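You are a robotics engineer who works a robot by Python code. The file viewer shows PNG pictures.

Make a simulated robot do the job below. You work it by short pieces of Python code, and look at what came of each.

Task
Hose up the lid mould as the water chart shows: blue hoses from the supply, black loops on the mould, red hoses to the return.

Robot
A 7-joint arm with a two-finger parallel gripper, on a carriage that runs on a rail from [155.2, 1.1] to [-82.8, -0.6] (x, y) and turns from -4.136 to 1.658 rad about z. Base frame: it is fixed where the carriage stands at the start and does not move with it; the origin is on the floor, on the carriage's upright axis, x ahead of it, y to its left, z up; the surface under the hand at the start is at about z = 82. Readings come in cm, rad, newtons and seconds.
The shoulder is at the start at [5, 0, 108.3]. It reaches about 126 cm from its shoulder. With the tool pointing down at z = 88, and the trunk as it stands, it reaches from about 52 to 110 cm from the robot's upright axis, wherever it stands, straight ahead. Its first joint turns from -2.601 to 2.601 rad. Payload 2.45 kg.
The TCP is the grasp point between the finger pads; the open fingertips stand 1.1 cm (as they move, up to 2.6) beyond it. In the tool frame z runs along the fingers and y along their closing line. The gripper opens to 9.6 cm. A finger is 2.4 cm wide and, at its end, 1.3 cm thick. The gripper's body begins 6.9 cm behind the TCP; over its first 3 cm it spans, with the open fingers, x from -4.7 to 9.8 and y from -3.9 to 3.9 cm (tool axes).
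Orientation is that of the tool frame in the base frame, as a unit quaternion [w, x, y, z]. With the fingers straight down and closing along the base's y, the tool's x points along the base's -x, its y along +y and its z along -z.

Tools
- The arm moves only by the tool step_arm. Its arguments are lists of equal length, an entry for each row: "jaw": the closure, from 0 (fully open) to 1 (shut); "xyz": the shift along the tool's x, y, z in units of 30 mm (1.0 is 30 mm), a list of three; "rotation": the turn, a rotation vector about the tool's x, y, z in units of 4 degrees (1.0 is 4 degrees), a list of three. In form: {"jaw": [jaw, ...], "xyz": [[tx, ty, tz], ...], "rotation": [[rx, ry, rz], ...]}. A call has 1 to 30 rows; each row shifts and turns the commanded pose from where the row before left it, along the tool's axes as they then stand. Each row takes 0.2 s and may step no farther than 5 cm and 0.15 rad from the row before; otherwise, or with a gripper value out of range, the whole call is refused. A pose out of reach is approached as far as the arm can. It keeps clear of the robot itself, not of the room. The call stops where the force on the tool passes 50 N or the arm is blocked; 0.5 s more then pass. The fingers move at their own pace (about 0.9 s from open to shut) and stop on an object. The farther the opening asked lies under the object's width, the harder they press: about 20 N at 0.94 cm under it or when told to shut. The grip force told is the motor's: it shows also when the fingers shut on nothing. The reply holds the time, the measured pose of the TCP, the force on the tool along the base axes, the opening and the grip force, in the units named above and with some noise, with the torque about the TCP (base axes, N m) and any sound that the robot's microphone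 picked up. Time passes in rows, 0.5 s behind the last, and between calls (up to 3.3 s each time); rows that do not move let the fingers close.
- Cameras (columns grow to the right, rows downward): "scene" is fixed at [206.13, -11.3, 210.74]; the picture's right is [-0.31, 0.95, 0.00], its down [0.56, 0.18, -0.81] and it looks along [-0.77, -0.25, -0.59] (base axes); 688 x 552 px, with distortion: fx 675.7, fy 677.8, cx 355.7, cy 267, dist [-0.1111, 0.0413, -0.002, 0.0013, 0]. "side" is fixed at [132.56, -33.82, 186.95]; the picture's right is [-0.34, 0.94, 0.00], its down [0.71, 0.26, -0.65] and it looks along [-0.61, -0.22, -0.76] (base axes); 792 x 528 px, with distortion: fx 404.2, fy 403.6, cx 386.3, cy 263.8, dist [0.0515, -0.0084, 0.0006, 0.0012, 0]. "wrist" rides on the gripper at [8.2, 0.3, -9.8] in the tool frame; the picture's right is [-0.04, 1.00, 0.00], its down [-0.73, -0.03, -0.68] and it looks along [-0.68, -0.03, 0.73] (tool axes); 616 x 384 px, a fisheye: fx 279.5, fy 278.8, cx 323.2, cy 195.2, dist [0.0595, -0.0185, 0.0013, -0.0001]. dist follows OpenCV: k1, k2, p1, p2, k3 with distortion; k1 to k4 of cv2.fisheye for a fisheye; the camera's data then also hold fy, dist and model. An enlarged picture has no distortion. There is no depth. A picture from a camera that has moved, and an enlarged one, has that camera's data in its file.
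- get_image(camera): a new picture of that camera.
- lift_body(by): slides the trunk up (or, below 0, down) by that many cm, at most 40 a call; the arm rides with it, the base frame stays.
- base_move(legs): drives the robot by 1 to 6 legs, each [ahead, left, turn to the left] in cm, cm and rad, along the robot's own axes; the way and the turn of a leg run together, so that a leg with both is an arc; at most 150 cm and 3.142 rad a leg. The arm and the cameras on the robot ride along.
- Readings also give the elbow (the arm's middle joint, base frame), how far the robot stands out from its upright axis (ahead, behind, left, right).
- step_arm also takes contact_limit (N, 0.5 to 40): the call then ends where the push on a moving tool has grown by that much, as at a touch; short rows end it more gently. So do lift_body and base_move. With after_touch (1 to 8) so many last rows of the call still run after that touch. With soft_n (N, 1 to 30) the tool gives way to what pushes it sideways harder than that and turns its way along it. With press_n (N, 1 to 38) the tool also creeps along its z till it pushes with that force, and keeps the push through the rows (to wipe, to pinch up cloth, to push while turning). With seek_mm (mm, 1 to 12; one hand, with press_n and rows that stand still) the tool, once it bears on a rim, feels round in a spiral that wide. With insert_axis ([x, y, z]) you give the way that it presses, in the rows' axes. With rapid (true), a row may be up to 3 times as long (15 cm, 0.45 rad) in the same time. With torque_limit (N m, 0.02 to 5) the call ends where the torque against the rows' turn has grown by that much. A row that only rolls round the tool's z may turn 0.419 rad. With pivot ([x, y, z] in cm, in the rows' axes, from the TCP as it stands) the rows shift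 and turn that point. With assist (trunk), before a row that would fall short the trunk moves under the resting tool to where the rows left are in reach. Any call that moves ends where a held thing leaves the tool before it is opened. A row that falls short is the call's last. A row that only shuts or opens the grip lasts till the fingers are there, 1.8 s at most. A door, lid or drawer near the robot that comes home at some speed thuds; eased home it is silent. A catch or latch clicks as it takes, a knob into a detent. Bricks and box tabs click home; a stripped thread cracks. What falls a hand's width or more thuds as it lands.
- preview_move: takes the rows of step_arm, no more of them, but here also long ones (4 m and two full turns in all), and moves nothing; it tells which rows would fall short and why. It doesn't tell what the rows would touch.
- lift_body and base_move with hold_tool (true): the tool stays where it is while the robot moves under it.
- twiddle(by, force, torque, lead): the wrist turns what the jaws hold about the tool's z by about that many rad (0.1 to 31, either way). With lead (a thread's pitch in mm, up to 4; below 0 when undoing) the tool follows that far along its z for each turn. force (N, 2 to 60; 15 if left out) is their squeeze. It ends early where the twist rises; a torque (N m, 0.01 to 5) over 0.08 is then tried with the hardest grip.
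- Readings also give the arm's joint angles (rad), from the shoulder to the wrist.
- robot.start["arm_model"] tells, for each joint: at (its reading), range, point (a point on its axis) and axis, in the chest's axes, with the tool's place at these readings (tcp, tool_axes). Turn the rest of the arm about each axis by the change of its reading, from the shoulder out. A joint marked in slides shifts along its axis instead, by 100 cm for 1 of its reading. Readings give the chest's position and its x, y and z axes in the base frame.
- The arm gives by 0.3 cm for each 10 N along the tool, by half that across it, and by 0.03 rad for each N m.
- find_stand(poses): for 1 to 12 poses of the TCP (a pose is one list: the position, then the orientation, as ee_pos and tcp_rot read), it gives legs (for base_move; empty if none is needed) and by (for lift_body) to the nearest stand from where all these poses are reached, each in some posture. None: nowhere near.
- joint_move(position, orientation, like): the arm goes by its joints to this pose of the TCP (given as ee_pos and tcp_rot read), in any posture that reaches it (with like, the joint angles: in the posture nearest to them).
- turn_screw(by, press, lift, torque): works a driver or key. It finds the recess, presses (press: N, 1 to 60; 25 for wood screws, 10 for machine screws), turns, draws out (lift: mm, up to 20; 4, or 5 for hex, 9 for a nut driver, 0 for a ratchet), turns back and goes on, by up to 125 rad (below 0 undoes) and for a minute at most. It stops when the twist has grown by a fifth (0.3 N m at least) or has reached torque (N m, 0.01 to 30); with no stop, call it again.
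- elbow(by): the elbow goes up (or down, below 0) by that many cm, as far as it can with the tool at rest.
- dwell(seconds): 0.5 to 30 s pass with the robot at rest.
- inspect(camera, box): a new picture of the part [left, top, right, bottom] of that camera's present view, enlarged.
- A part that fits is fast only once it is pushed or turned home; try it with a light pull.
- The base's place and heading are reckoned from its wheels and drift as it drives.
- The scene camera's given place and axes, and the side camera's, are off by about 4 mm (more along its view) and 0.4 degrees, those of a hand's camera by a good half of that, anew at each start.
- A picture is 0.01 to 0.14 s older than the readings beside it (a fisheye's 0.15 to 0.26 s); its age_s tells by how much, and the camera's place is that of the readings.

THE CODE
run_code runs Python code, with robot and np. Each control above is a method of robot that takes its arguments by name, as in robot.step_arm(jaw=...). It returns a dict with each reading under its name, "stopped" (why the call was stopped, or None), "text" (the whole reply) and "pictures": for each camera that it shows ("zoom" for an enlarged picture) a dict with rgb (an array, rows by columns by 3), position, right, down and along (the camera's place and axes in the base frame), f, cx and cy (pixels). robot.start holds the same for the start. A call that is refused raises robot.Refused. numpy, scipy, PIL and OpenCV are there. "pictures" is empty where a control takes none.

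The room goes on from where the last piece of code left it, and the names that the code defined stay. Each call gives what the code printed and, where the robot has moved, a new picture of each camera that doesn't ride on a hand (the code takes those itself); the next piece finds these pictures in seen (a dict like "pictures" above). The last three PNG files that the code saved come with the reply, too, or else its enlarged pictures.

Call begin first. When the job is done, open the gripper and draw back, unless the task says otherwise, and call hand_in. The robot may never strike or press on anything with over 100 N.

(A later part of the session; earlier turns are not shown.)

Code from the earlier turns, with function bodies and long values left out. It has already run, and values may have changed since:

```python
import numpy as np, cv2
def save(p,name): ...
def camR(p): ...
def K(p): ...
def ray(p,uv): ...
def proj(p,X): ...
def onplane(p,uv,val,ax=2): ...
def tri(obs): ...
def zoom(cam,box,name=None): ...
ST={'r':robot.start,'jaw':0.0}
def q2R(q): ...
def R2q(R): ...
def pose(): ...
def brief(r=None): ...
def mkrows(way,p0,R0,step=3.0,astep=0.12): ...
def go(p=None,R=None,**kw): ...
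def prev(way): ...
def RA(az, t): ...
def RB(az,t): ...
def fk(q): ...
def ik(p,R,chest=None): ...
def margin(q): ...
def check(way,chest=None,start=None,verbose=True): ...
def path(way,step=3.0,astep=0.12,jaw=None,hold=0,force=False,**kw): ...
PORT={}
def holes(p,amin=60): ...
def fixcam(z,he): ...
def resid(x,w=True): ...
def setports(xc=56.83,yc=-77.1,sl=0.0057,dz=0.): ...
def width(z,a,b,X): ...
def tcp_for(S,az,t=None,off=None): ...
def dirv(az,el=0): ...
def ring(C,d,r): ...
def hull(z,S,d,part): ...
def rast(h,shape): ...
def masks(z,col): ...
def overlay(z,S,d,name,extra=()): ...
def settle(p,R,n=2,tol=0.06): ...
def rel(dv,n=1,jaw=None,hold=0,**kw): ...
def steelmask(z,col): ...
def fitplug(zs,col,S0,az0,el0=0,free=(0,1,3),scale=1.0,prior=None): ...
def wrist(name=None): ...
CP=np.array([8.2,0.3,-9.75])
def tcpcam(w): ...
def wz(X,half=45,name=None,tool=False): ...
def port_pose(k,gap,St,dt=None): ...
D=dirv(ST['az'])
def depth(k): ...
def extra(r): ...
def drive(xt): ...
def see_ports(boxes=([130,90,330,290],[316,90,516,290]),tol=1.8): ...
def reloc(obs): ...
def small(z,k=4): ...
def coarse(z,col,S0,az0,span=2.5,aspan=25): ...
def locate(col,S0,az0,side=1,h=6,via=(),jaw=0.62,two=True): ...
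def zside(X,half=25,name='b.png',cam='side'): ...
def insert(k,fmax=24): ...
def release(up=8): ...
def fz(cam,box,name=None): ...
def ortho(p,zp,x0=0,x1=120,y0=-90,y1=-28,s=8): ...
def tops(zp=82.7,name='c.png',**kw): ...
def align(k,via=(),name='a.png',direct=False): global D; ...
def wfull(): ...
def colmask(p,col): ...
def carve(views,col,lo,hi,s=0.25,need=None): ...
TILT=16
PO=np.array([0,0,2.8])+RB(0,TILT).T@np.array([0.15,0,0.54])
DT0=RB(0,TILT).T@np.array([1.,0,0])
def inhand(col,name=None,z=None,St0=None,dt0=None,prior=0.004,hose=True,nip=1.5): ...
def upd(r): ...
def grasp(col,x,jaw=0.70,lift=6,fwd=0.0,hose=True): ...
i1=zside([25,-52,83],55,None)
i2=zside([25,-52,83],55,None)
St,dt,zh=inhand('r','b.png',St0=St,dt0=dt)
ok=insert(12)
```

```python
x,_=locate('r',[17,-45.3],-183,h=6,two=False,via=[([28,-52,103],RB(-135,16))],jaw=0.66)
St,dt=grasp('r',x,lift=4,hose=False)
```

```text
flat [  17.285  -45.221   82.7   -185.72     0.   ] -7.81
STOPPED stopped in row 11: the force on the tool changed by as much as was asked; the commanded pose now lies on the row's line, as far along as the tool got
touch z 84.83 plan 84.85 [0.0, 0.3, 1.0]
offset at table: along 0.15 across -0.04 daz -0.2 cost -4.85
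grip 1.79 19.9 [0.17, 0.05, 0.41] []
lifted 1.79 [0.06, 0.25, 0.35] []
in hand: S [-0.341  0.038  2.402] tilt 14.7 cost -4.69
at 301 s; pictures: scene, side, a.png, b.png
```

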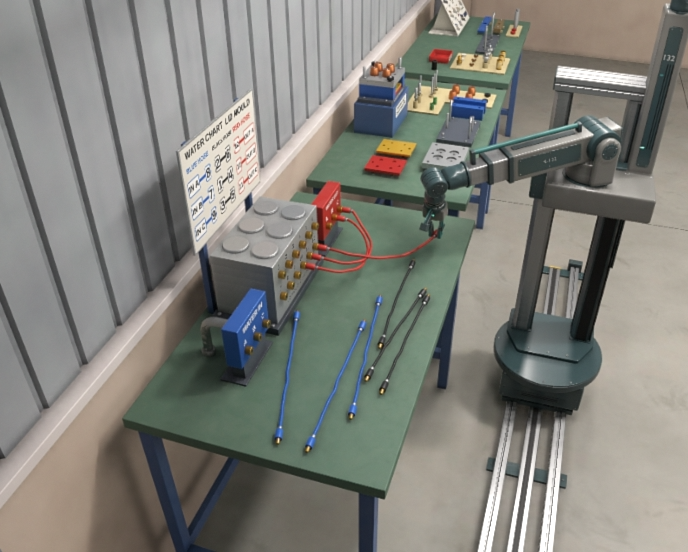

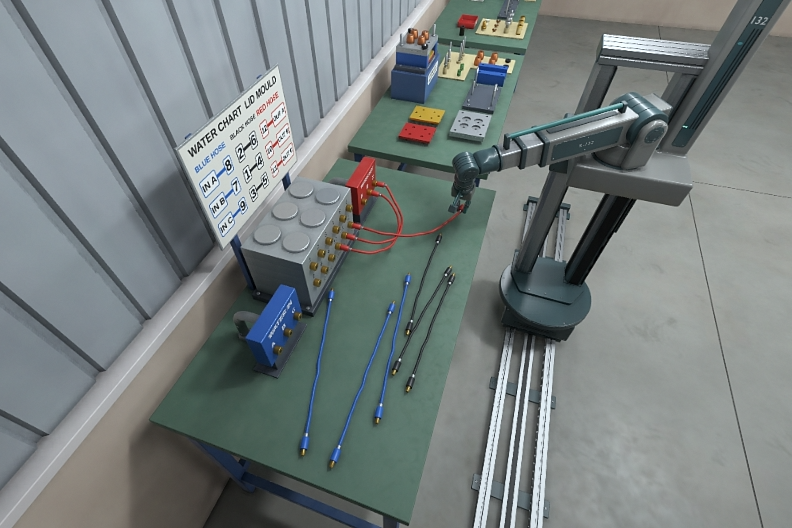

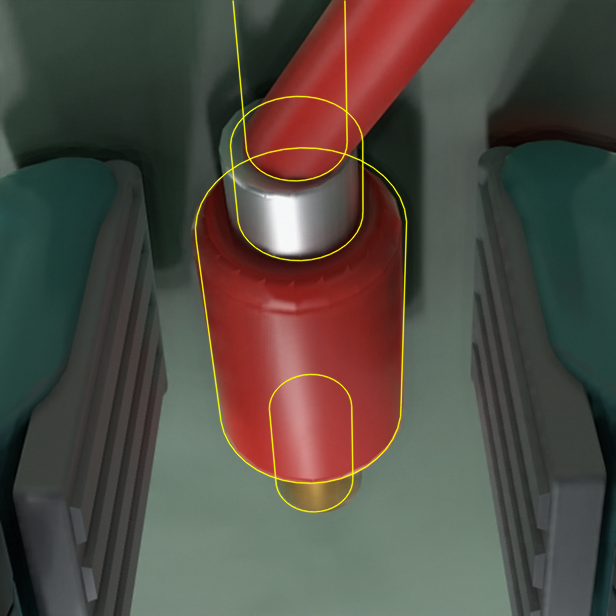

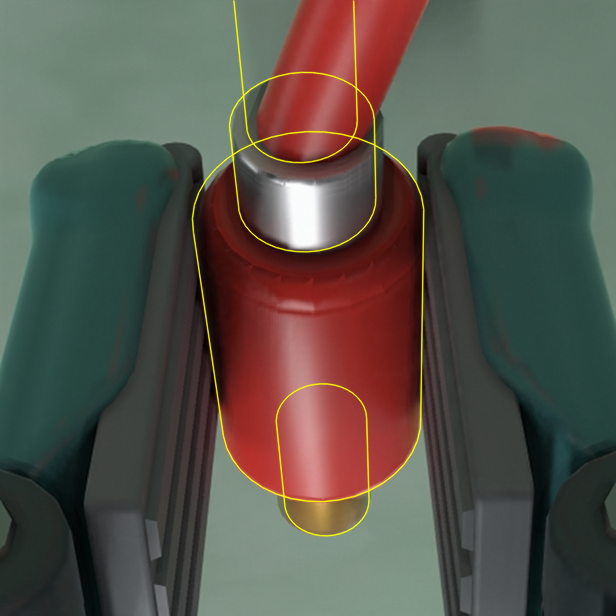

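```python
UPT=RB(0,TILT).T@np.array([0,0,1.])
def tie(St,dt,w=0.75):
    t=np.degrees(np.arctan2(dt[2],-dt[0])); v=St-CP; v/=np.linalg.norm(v)
    if abs(t-TILT)>2.8: print('tilted in hand'); return St,dt
    St=St+v*w*((-2.18-St@UPT)/(v@UPT)); t=np.radians(TILT+0.3*(t-TILT)); d=np.array([-np.cos(t),0.007,np.sin(t)]); St[1]=0.5*(St[1]+0.045)
    print('tied',St); return St,d/np.linalg.norm(d)
St,dt=tie(St,dt)
align('OA',via=[tcp_for([19,-47,96],-175),tcp_for([24,-57,98],-135),tcp_for([30,-66,97],-100),tcp_for([31.3,-70.5,95],-90)],direct=True); zside(PORT['OA']+[5,10,0],45);
```

```text
tied [-0.316  0.042  2.368]
t 307.6 pos [31.22, -70.82, 94.12] F [-0.4, -0.1, -0.9] T [0.0, 0.04, 0.0] w 1.79 g 19.9 q [1.066, 1.527, 0.141, 0.141, -0.141, -1.283, 0.524] stop None {}
OA hole [ 31.328 -77.261  91.946] model [ 31.351 -77.261  91.841] gap 2.53 lateral [-0.021 -0.    -0.112]
at 308 s; pictures: scene, side, a.png, b.png
```

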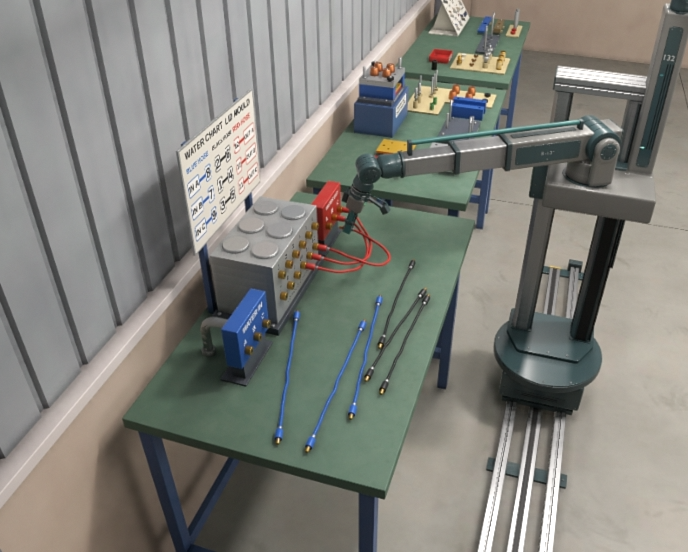

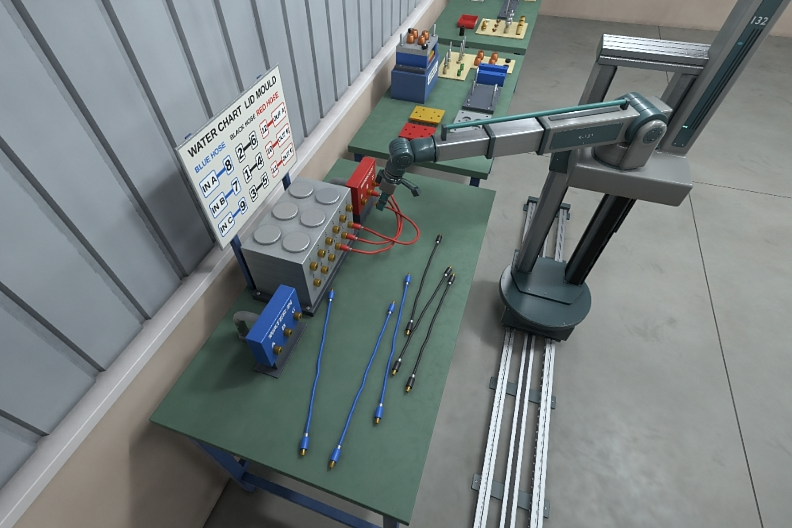

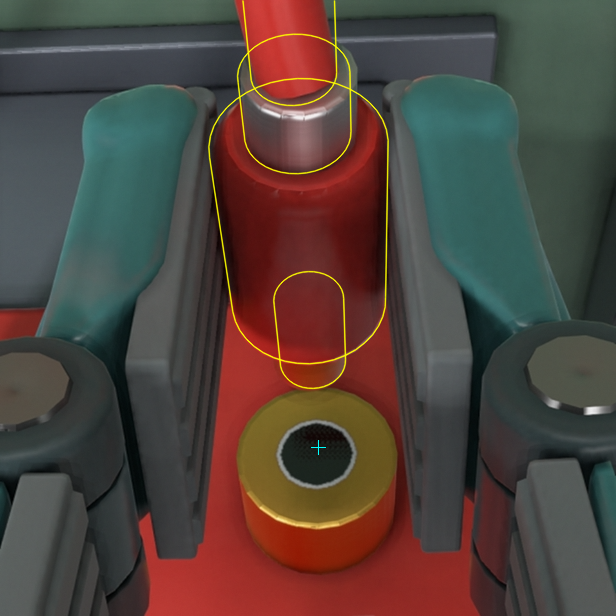

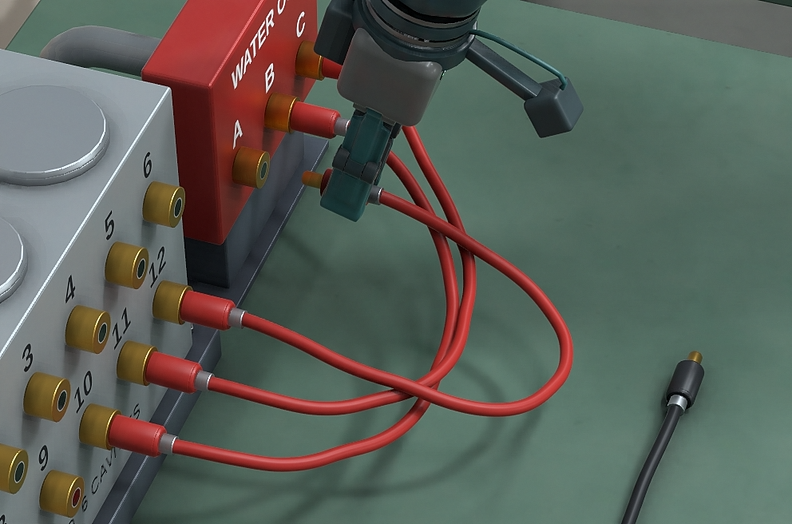

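```python
_ins=insert
def insert(k,fmax=24):
    k_,gap,e=ST['al']; ST['al']=(k_,gap,e+np.array([0.02,0,-0.03])); return _ins(k,fmax)
ok=insert('OA')
z=wz(PO,half=62,tool=True,name='a.png')
if ok: release(13)
zside(PORT['OA']+[8,6,0],40); A,B=tops()
```

```text
STOPPED stopped in row 10: the force on the tool changed by as much as was asked; the commanded pose now lies on the row's line, as far along as the tool got
first stop (0.32, array([-0.11, -0.  , -0.03])) [1.2, -0.5, 0.0]
0.34 [0.85, 1.92, -1.79]  | 0.36 [1.41, 3.11, -0.88]  | 0.62 [0.95, 5.29, -0.7]  | 0.8 [1.61, 4.24, -0.98]  | 0.85 [1.56, 5.65, -1.13]  | 0.83 [0.34, 7.97, -0.7]  | 0.91 [0.77, 10.25, -0.81]  | 0.9 [0.8, 12.41, -1.24]  | 1.01 [0.57, 14.93, -1.67]  | 1.5 [1.02, 14.04, -0.34] ['heard: snap'] | 1.58 [0.85, 12.96, -1.59]  | 1.61 [0.65, 15.14, 0.4]  | 1.62 [-0.12, 17.46, -1.97]  | 
pull 4.4 N depth 1.63 was 1.62 [] HOLDS
t 326.9 pos [31.21, -69.74, 106.92] F [-1.3, 0.1, -0.2] T [-0.01, -0.04, -0.04] w 2.9 g 0.1 q [1.058, 1.702, 0.14, 0.14, -0.138, -1.454, 0.506] stop None {}
at 327 s; pictures: scene, side, a.png, b.png, c.png
```

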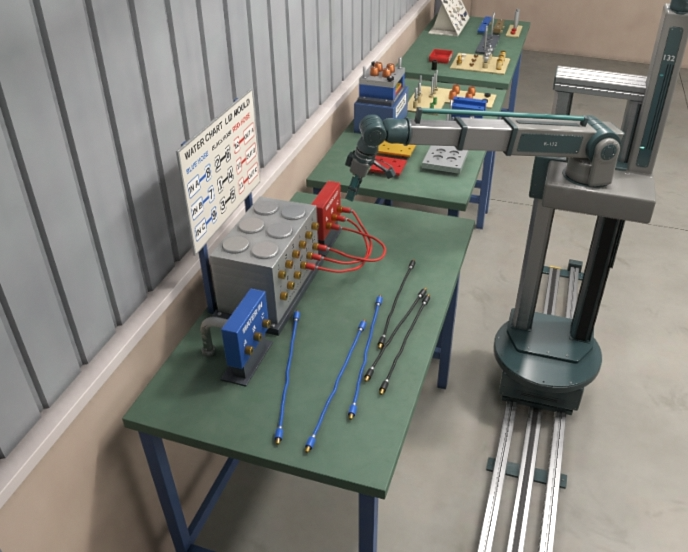

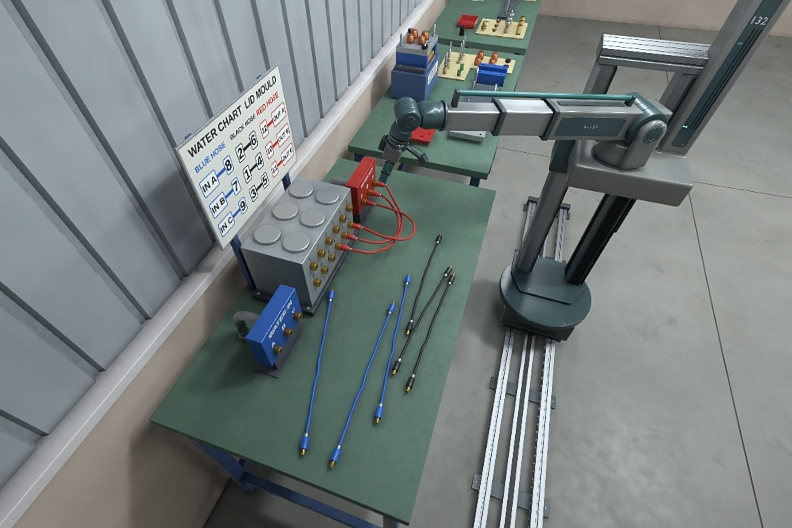

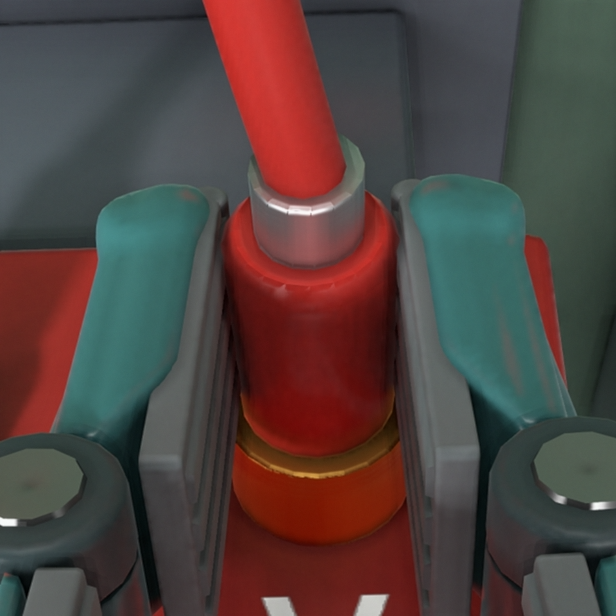

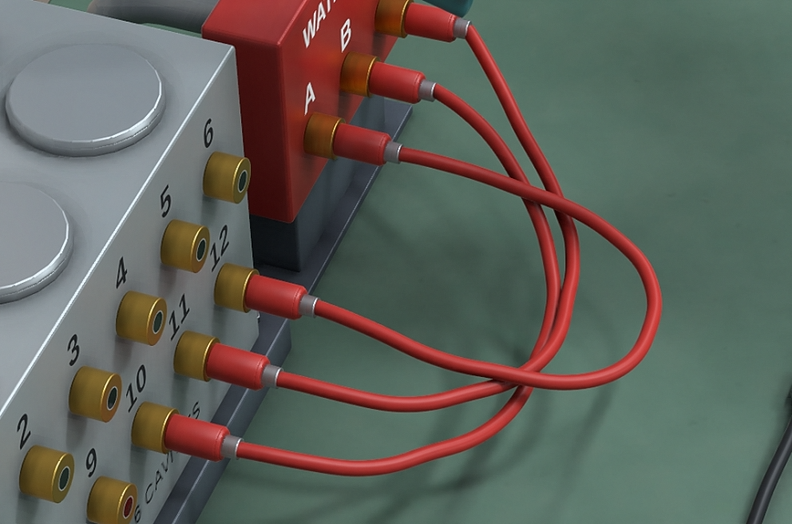

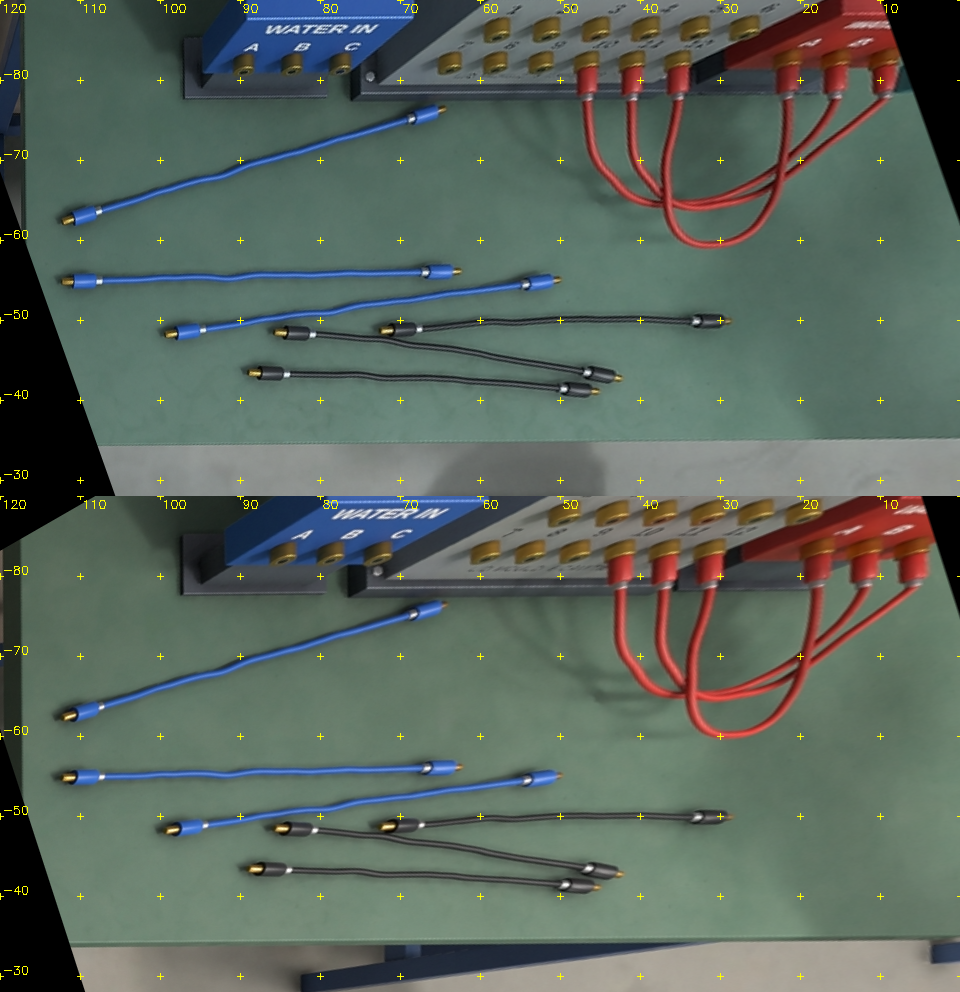

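```python
go([35,-66,107]); drive(45)
obs=[]
for p,R in [([80,-66,99],RB(-90,22)),([66,-66,102],RB(-90,20))]:
    go(p,R,hold=4); obs.append(see_ports())
reloc(obs)
go([80,-66,93],RB(-163,5),hold=4); v=wfull(); save(v,'a.png')
g=carve([v],'b',[70,-78,82.25],[95,-64,82.3],s=0.1)
for x0 in range(72,92,3):
    m=np.abs(g[:,0]-x0)<0.3
    if m.any(): print(x0,g[m].mean(0),g[m].std(0),m.sum())
```

```text
[45.43, 0.23, 0.01] [45.41, 0.37, 118.07] None []
ports [[7, 8, 9, 1, 2, 'IA', 'IB'], [8, 2, 4, 5, 'IC']] pm [ 56.834 -77.008   0.007  -0.   ] was [ 56.851 -77.067   0.008  -0.009] rms 0.35
75 [ 75.047 -73.25   82.25 ] [0.168 0.293 0.   ] 60
78 [ 78.055 -72.498  82.25 ] [0.17  0.284 0.   ] 58
81 [ 81.054 -71.524  82.25 ] [0.169 0.288 0.   ] 59
84 [ 84.047 -70.709  82.25 ] [0.174 0.276 0.   ] 57
87 [ 87.052 -69.883  82.25 ] [0.172 0.281 0.   ] 58
at 338 s; pictures: scene, side, a.png
```

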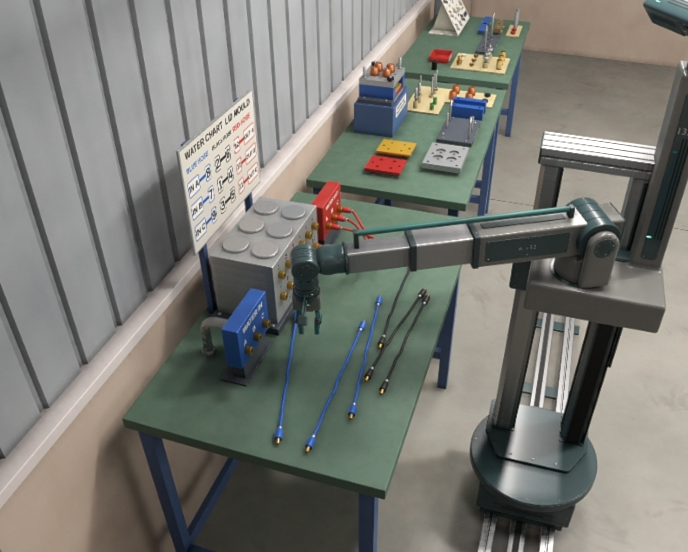

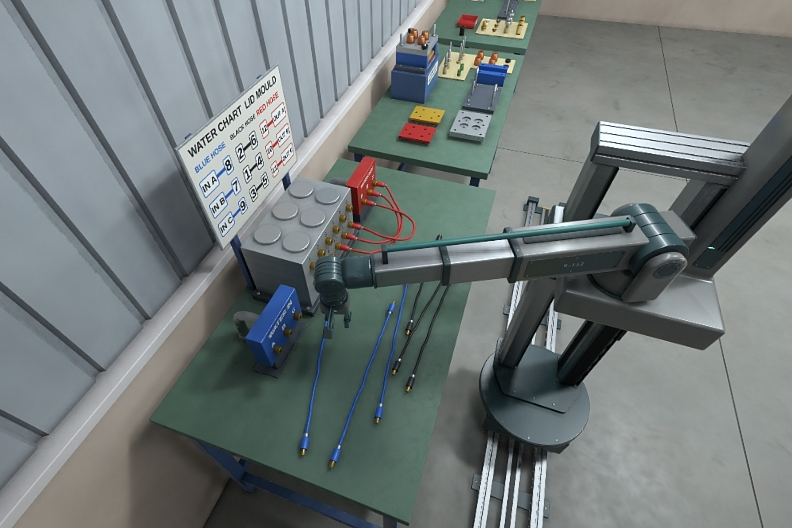

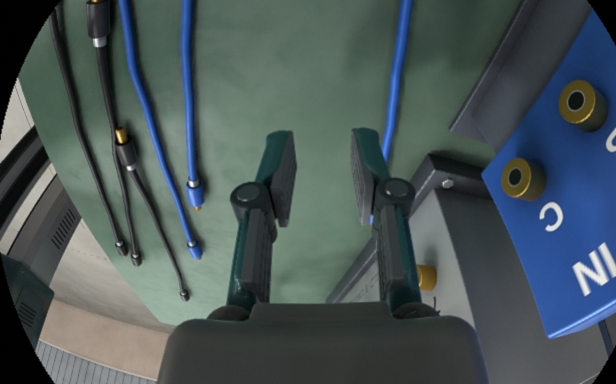

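```python
R=RB(-164,0); P=np.array([82.5,-71.1,84.7])
path([(P+[0,3,4],R),(P+[0,0,1.5],R)],step=1,jaw=0.76,hold=2,contact_limit=5); brief()
r=rel([0,0,-2.2],n=14,contact_limit=3); brief(); rel([0,0,0.08],hold=1)
r=rel([0,0,0],jaw=0.985,hold=3); brief(); w=wrist('a.png')
if r['gripper_width']>0.5:
    p0,_=pose(); path([(p0+[0,0.5,1.2],R),(p0+[0.3,6.5,1.2],RB(-178,0)),(p0+[0.3,6.5,0.2],RB(-178,0))],step=0.8,astep=0.04,hold=2); brief()
    rel([0,0,0],jaw=0.76,hold=1); rel([0,0,12],n=5,hold=3)
A,B=tops(x0=40)
```

```text
t 342.4 pos [82.45, -70.98, 86.24] F [0.4, 0.2, -0.4] T [0.02, -0.02, 0.0] w 2.27 g 0.0 q [1.155, 1.442, 0.164, 0.164, 0.0, -1.44, 1.712] stop None {}
STOPPED stopped in row 13: the force on the tool changed by as much as was asked; the commanded pose now lies on the row's line, as far along as the tool got
t 345.5 pos [82.44, -71.0, 84.69] F [0.0, -0.2, 1.0] T [0.0, -0.01, -0.02] w 2.27 g 0.0 q [1.157, 1.421, 0.166, 0.166, 0.0, -1.419, 1.71] stop stopped in row 13: the force on the tool changed by as much as was asked; the commanded pose now lies on the row's line, as far along as the tool got {}
t 348.0 pos [82.48, -71.04, 84.75] F [0.1, -0.7, 0.4] T [0.01, 0.01, 0.01] w 0.73 g 20.8 q [1.157, 1.422, 0.166, 0.166, 0.0, -1.421, 1.71] stop None {}
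t 351.4 pos [82.73, -64.59, 85.01] F [0.2, 0.0, -0.5] T [-0.02, 0.03, -0.01] w 0.67 g 19.4 q [1.115, 1.414, 0.138, 0.138, -0.002, -1.414, 2.004] stop None {}
at 354 s; pictures: scene, side, a.png, c.png
```

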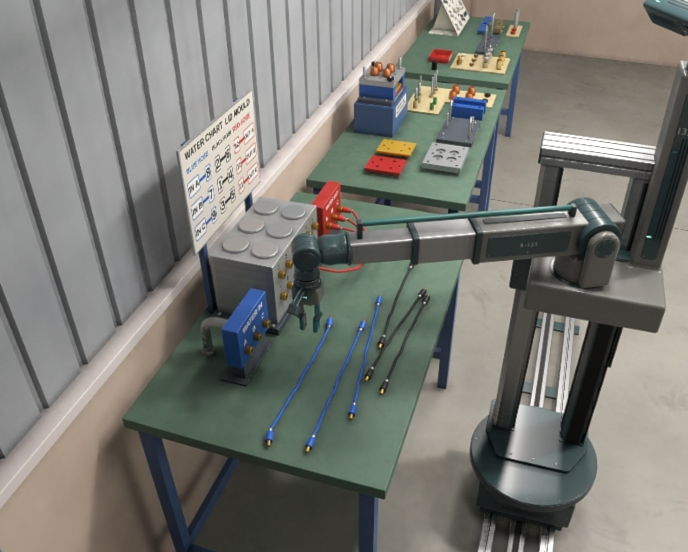

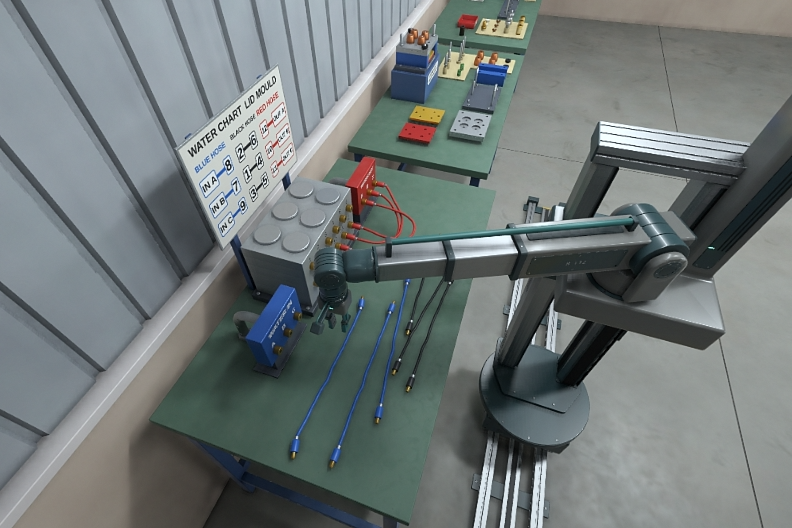

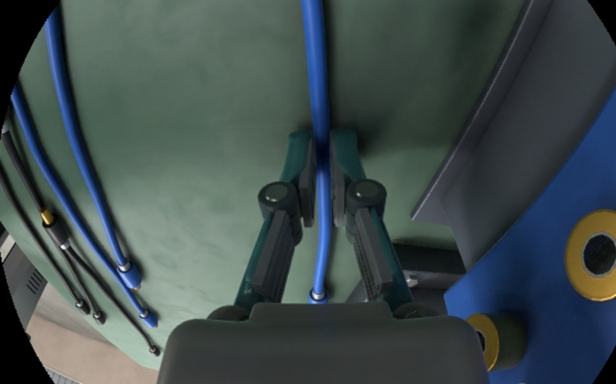

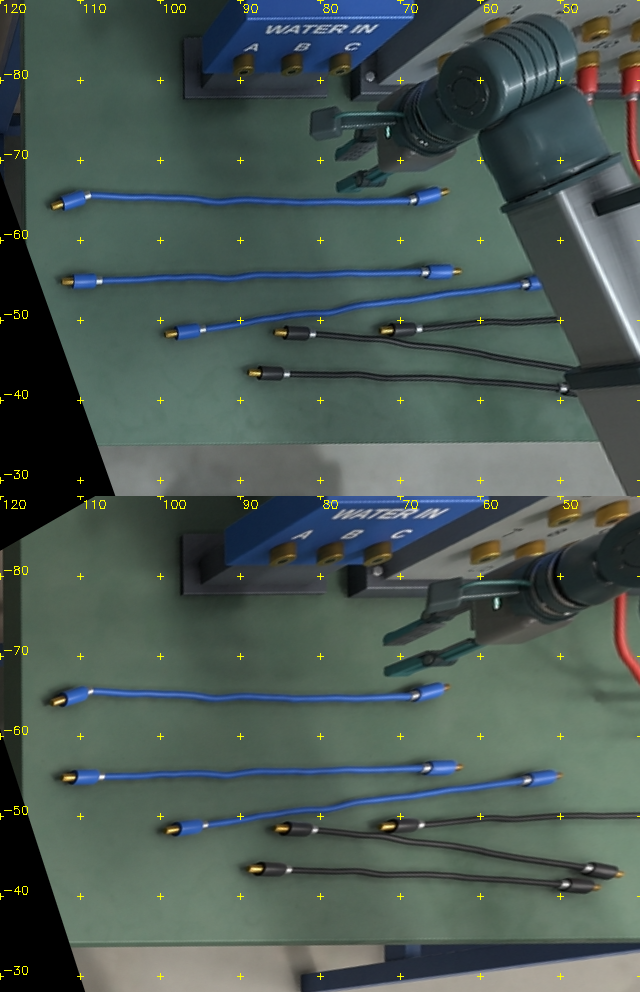

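```python
x,_=locate('b',[66.5,-65.5],-165,h=6,two=False,jaw=0.66)
St,dt=grasp('b',x,lift=4,hose=False); St,dt=tie(St,dt)
```

```text
flat [  66.738  -65.478   82.7   -166.796    0.   ] -8.86
STOPPED stopped in row 11: the force on the tool changed by as much as was asked; the commanded pose now lies on the row's line, as far along as the tool got
touch z 84.8 plan 84.85 [0.6, -0.2, 1.1]
offset at table: along 0.11 across -0.06 daz -0.6 cost -5.22
grip 1.79 19.8 [0.0, -0.11, -0.05] []
lifted 1.79 [0.06, -0.02, -0.07] []
in hand: S [-0.083  0.028  2.222] tilt 13.5 cost -4.34
tied [-0.128  0.036  2.287]
at 366 s; pictures: scene, side, a.png, b.png
```

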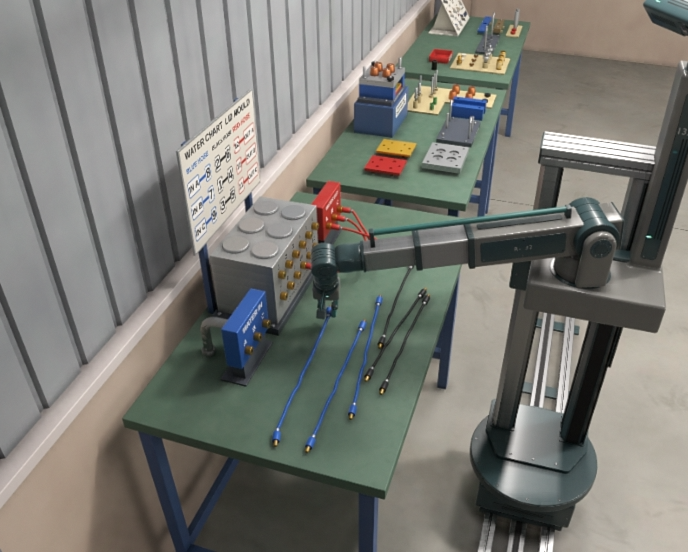

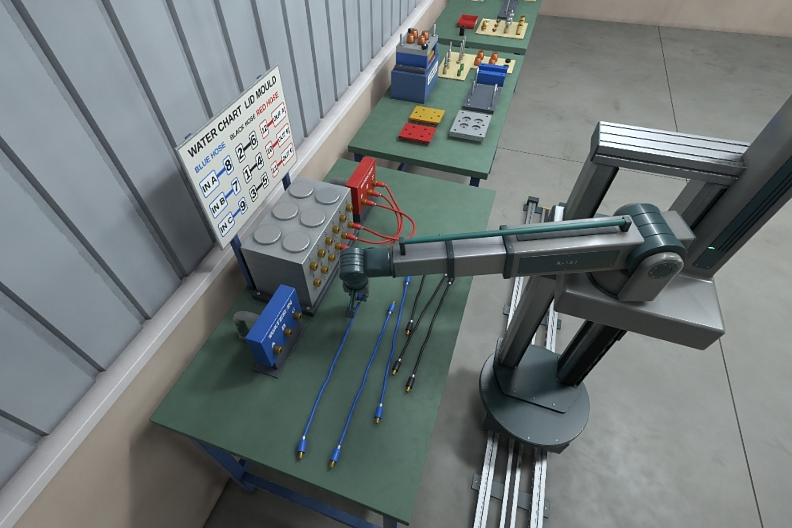

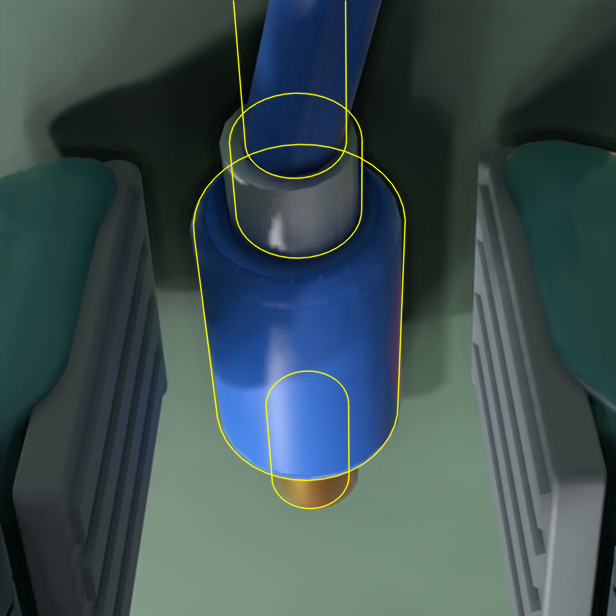

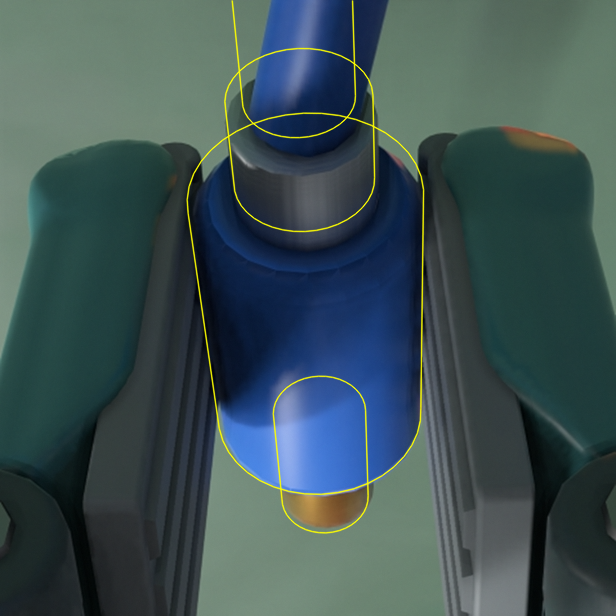

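```python
def edgefit(name=None,z=None,h0=0.0,arange=0.6,trange=9):
    if z is None: z=wz(PO,half=48,tool=True)
    p,R=z['tcp']; im=np.sqrt(cv2.GaussianBlur(z['rgb'].astype(np.float32),(0,0),1.2)+4); lum=im.mean(2,keepdims=True); im=np.concatenate([0.6*lum,1.5*(im-lum)],2)
    ph=np.radians(np.linspace(-42,42,17)); sc_=z['f']/1700
    def model(a,h,t):
        S=PO+DT0*a+UPT*h; S=S+np.array([0,0.05,0]); tr=np.radians(t); d=np.array([-np.cos(tr),0.007,np.sin(tr)]); return S,d/np.linalg.norm(d)
    def pj(P): c=(p+P@R.T-z['position'])@camR(z).T; return np.c_[c[:,0]/c[:,2]*z['f']+z['cx'],c[:,1]/c[:,2]*z['f']+z['cy']]
    def score(a,h,t):
        S,d=model(a,h,t); side=np.array([0,1.,0]); u=np.cross(d,side); u*=np.sign(u@UPT); tot=[]
        for s,r in[(1.4,0.9),(2.74,0.385),(-1.4,0.535)]:
            uv=pj(S+d*s+r*(np.outer(np.cos(ph),u)+np.outer(np.sin(ph),side))); k=2.5*sc_
            A=cv2.remap(im,uv[:,0:1].astype(np.float32),(uv[:,1:2]+k).astype(np.float32),cv2.INTER_LINEAR); B=cv2.remap(im,uv[:,0:1].astype(np.float32),(uv[:,1:2]-k).astype(np.float32),cv2.INTER_LINEAR)
            tot.append(np.mean(np.linalg.norm((A-B)[:,0],axis=1)**0.6))
        return np.array(tot)
    best=(-1,)
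    for a in np.arange(-arange,arange,0.03):
        for t in np.arange(TILT-trange,TILT+trange/2,0.5):
            s=score(a,h0,t).sum()-0.004*(t-TILT)**2-0.8*a*a
            if s>best[0]: best=(s,a,t)
    _,a,t=best; St,dt=model(a,h0,t); overlay(z,p+R@St,R@dt,name); print('edgefit a %.2f tilt %.1f'%(a,t),score(a,h0,t),St); return St,dt
St,dt=edgefit('b.png')
align(8,via=[tcp_for([65,-65,93],-160),tcp_for([64.5,-68,93.5],-120),tcp_for([64.6,-70,93],-92)],direct=True); A,B=tops(x0=40)
```

```text
edgefit a -0.09 tilt 16.0 [3.    2.069 1.166] [-0.207  0.05   2.297]
t 371.1 pos [64.59, -70.97, 93.76] F [0.4, 1.1, -0.8] T [-0.01, -0.01, 0.02] w 1.79 g 20.0 q [1.365, 1.518, 0.105, 0.105, -0.059, -1.253, 0.218] stop None {}
8 hole [ 64.604 -76.954  91.855] model [ 64.634 -76.954  91.85 ] gap 2.50 lateral [-0.108 -0.001  0.264]
at 371 s; pictures: scene, side, b.png, a.png, c.png
```

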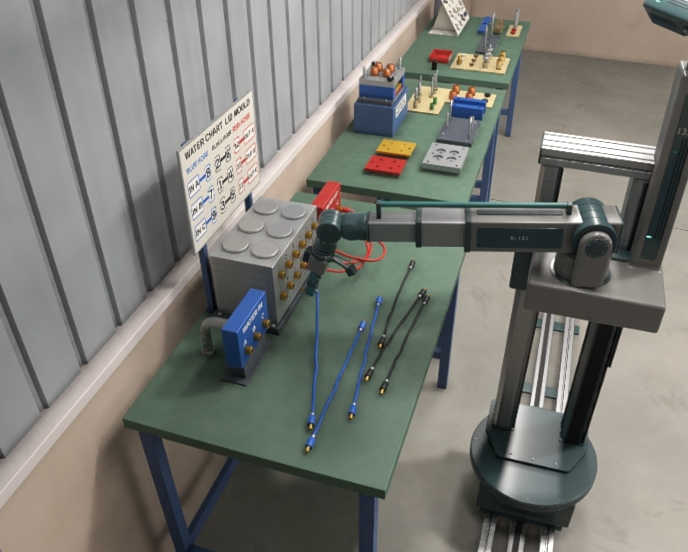

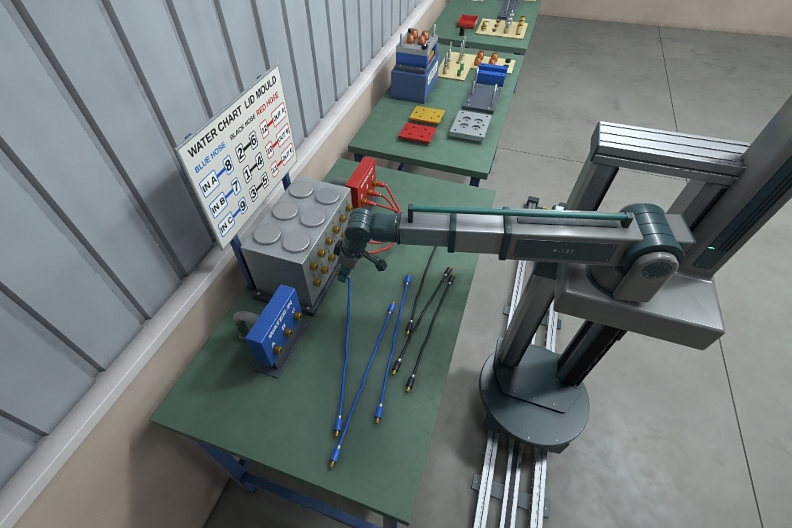

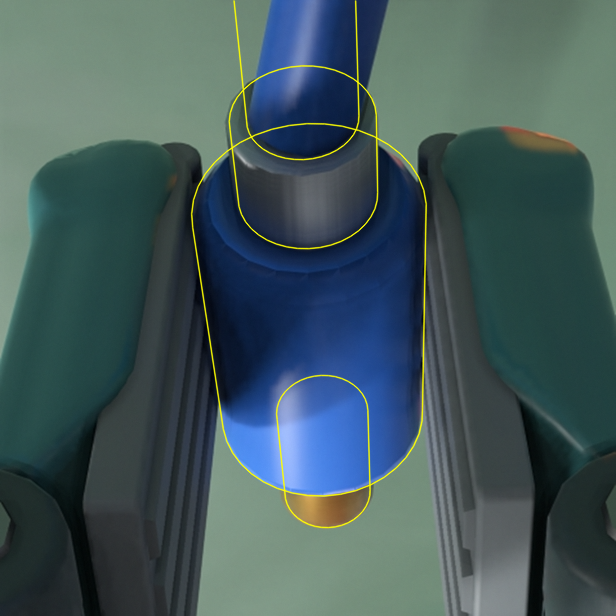

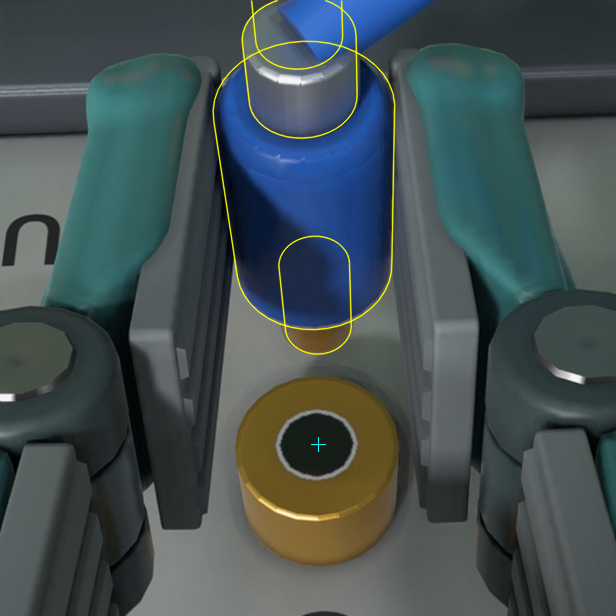

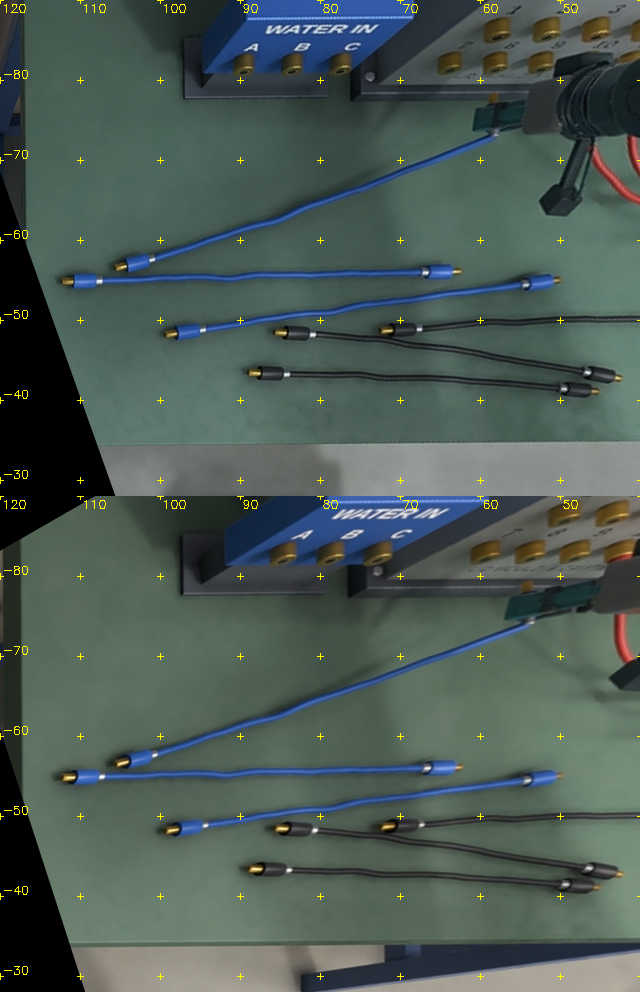

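```python
align(9,via=[tcp_for([62,-71,92.3],-90)],direct=True)
ok=insert(9)
z=wz(PO,half=62,tool=True,name='b.png')
if ok: release(13)
A,B=tops(x0=40)
```

```text
t 372.8 pos [59.31, -70.87, 94.12] F [-0.3, 0.8, -0.8] T [0.01, -0.03, -0.01] w 1.79 g 20.1 q [1.445, 1.522, 0.099, 0.099, -0.033, -1.244, 0.133] stop None {}
no hole seen; using model
9 hole [ 59.434 -76.99   91.85 ] model [ 59.434 -76.99   91.85 ] gap 2.60 lateral [ 0.109  0.001 -0.12 ]
STOPPED stopped in row 12: the force on the tool changed by as much as was asked; the commanded pose now lies on the row's line, as far along as the tool got
first stop (0.51, array([0.05, 0.  , 0.03])) [-0.8, 0.5, 0.4]
0.5 [-2.53, 1.54, -0.14]  | 0.5 [-2.3, 4.79, -0.17]  | 0.71 [-1.41, 4.91, -0.39]  | 0.87 [-1.42, 6.14, 0.0]  | 0.9 [-1.65, 7.9, 0.5]  | 0.88 [-1.9, 9.95, -0.38]  | 0.94 [-1.06, 12.05, -1.38]  | 1.09 [-1.49, 14.22, -1.2]  | 1.3 [-1.57, 14.54, -0.26]  | 1.47 [-0.82, 12.51, -0.72] ['heard: snap'] | 1.48 [-1.25, 16.69, 1.17]  | 
pull 4.6 N depth 1.5 was 1.48 [] HOLDS
t 392.5 pos [59.34, -69.45, 107.02] F [0.2, -0.8, 0.3] T [0.0, 0.0, -0.02] w 2.85 g 0.1 q [1.44, 1.719, 0.096, 0.096, -0.037, -1.443, 0.134] stop None {}
at 392 s; pictures: scene, side, a.png, b.png, c.png
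```

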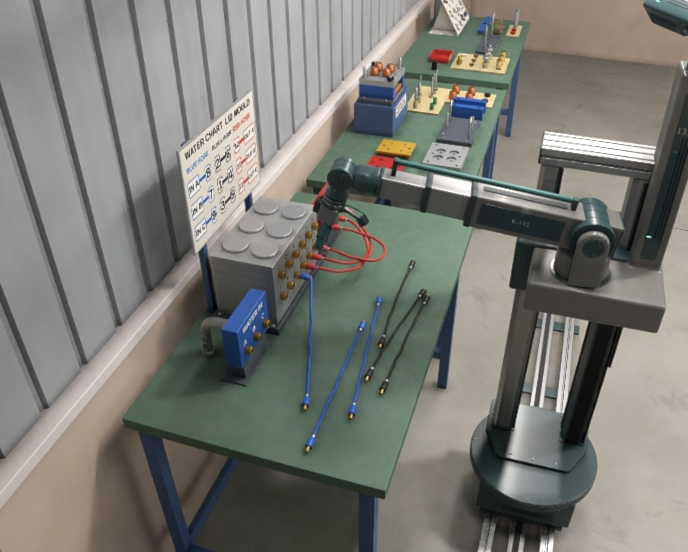

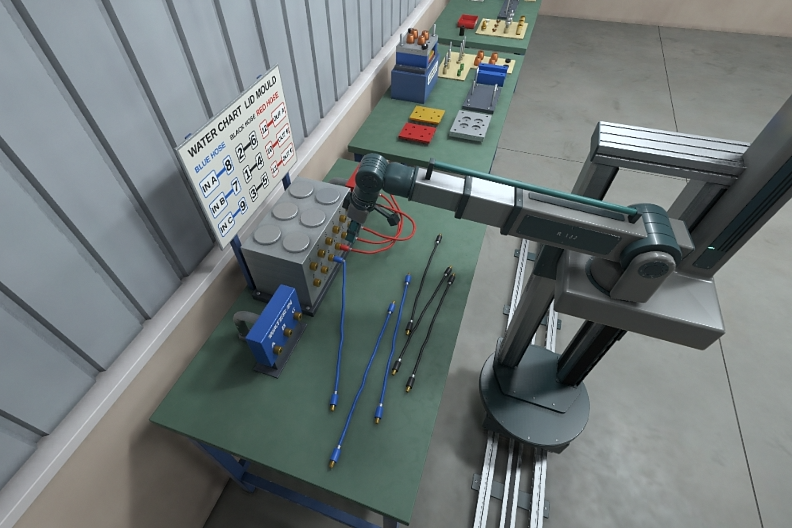

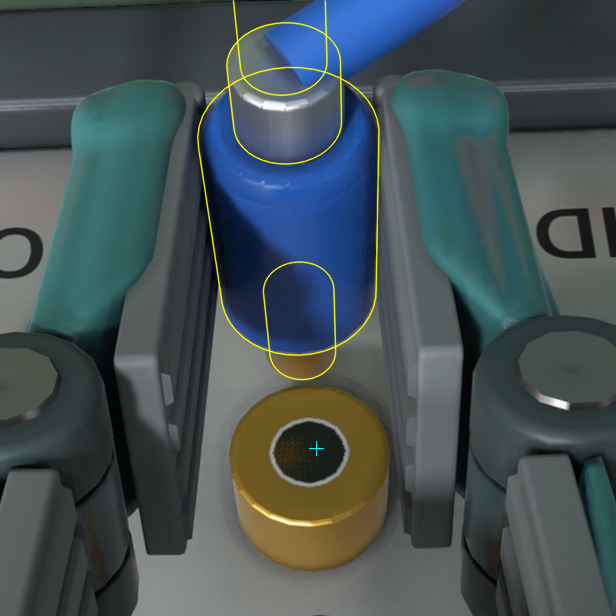

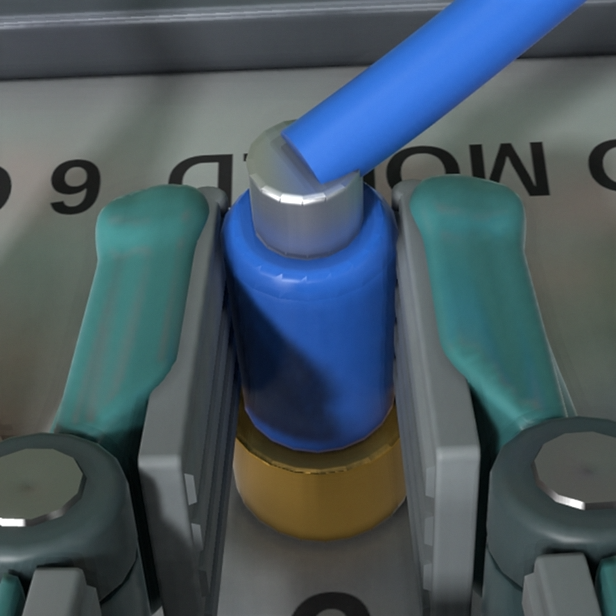

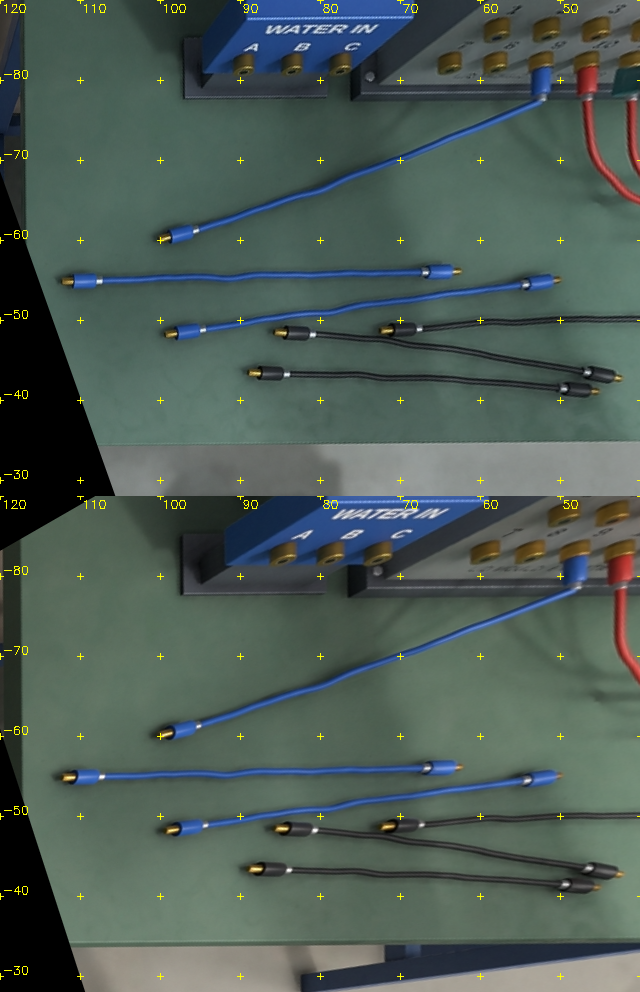

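```python
def findhole(z,k,span=0.9):
    Bc=cv2.GaussianBlur(z['rgb'].min(2).astype(np.float32),(0,0),1.2); a=np.linspace(0,2*np.pi,48,endpoint=False); circ=np.c_[np.cos(a),0*a,np.sin(a)]; Rm=camR(z)
    def samp(P):
        c=(P-z['position'])@Rm.T; u=(c[:,0]/c[:,2]*z['f']+z['cx']).astype(np.float32); v=(c[:,1]/c[:,2]*z['f']+z['cy']).astype(np.float32); return cv2.remap(Bc,u[:,None],v[:,None],cv2.INTER_LINEAR)[:,0]
    def sc(C): return np.mean(np.clip(samp(C+0.55*circ)-np.maximum(samp(C+0.45*circ),samp(C+0.66*circ)),-10,50))
    C=PORT[k].copy()
    for sp,st in((span,0.04),(0.05,0.01)):
        best=max(((sc(C+[dx,0,dz]),dx,dz) for dx in np.arange(-sp,sp+1e-6,st) for dz in np.arange(-sp,sp+1e-6,st))); C=C+[best[1],0,best[2]]
    return C,best[0]
def align(k,via=(),name='a.png',direct=True,step=1.5):
    global D
    D=dirv(ST['az']); p,R=port_pose(k,2.5,St,dt if abs(dt@DT0)<np.cos(np.radians(1.2)) else None)
    path(list(via)+[(p,R)],step=step,astep=0.09,hold=4); brief()
    z=wz(PORT[k]-D*3.1,half=62); pc,Rc=z['tcp']; tip=pc+Rc@(St+2.8*dt)
    H,q=findhole(z,k); overlay(z,pc+Rc@St,Rc@dt,name,extra=[H])
    if q<15: print('hole unsure; using model'); H=PORT[k]
    e=H-tip; gap=e@D; e=e-gap*D; print(k,'hole',H,'q %.0f'%q,'model',PORT[k],'gap %.2f'%gap,'lateral',e); ST['al']=(k,gap,e); return gap,e
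def grasp(col,x,jaw=0.70,lift=4,fwd=0.0):
    S=np.array(x[:3])+dirv(x[3])*fwd; p,R=tcp_for(S,x[3])
    go(p+[0,0,3],R,jaw=jaw,hold=1); go(p+[0,0,1.0],R,step=1,hold=2)
    r=rel([0,0,-1.6],n=12,contact_limit=3); zt=pose()[0][2]; print('touch z',zt,'plan',p[2].round(2),r['contact_force'])
    if zt>85.2: raise RuntimeError('touched high')
    rel([0,0,0.2],hold=3)
    z=wz(PO,half=52,tool=True); pc,Rc=z['tcp']; S0=pc+Rc@PO-[0,0,0.15]; xx,c=fitplug([z],col,S0,x[3],scale=0.5); ST['im']=overlay(z,xx[:3],dirv(xx[3]),None)
    e=xx[:3]-S0; print('offset at table: along %.2f across %.2f daz %.1f cost %.2f'%(e@dirv(x[3]),e@dirv(x[3]+90),xx[3]-x[3],c))
    if np.linalg.norm(e)>0.9: save(ST['im'],'a.png'); raise RuntimeError('plug not where expected')
    rel(e-0.05*dirv(x[3]),hold=1); rel([0,0,-0.15],hold=1); r=rel([0,0,0],jaw=1.0,hold=3); print('grip',r['gripper_width'],r['grasp_force'],r['mean force'],extra(r))
    if not 1.6<r['gripper_width']<1.9: raise RuntimeError('odd grip')
    r=rel([0,0,lift],n=max(2,int(lift/1.5)),hold=3); print('lifted',r['gripper_width'],r['mean force'],extra(r))
    return edgefit('b.png')
x,_=locate('b',[97.7,-60.8],16,h=6,two=False,jaw=0.66,via=[([80,-62,103],RB(-40,16))])
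St,dt=grasp('b',x)
align('IC',via=[tcp_for([96,-62,93],10),tcp_for([90,-66,94],-40),tcp_for([83,-70,93],-88)]); A,B=tops(x0=40)
```

```text
flat [ 97.332 -60.668  82.7    14.719   0.   ] -8.47
STOPPED stopped in row 11: the force on the tool changed by as much as was asked; the commanded pose now lies on the row's line, as far along as the tool got
touch z 84.82 plan 84.85 [-0.7, 0.2, 0.1]
offset at table: along -0.02 across -0.05 daz -0.0 cost -5.30
grip 1.82 19.8 [-0.06, 0.02, 0.17] []
lifted 1.82 [0.12, 0.0, -0.19] []
edgefit a 0.12 tilt 16.0 [2.58  1.822 1.357] [-0.408  0.05   2.355]
t 412.2 pos [82.43, -70.36, 94.06] F [-0.7, 0.4, -0.8] T [0.0, 0.02, -0.01] w 1.82 g 19.7 q [1.121, 1.525, 0.131, 0.131, -0.129, -1.276, 0.473] stop None {}
IC hole [ 82.334 -76.832  91.89 ] q 50 model [ 82.334 -76.832  91.85 ] gap 2.53 lateral [-0.093 -0.001  0.007]
at 412 s; pictures: scene, side, b.png, a.png, c.png
```

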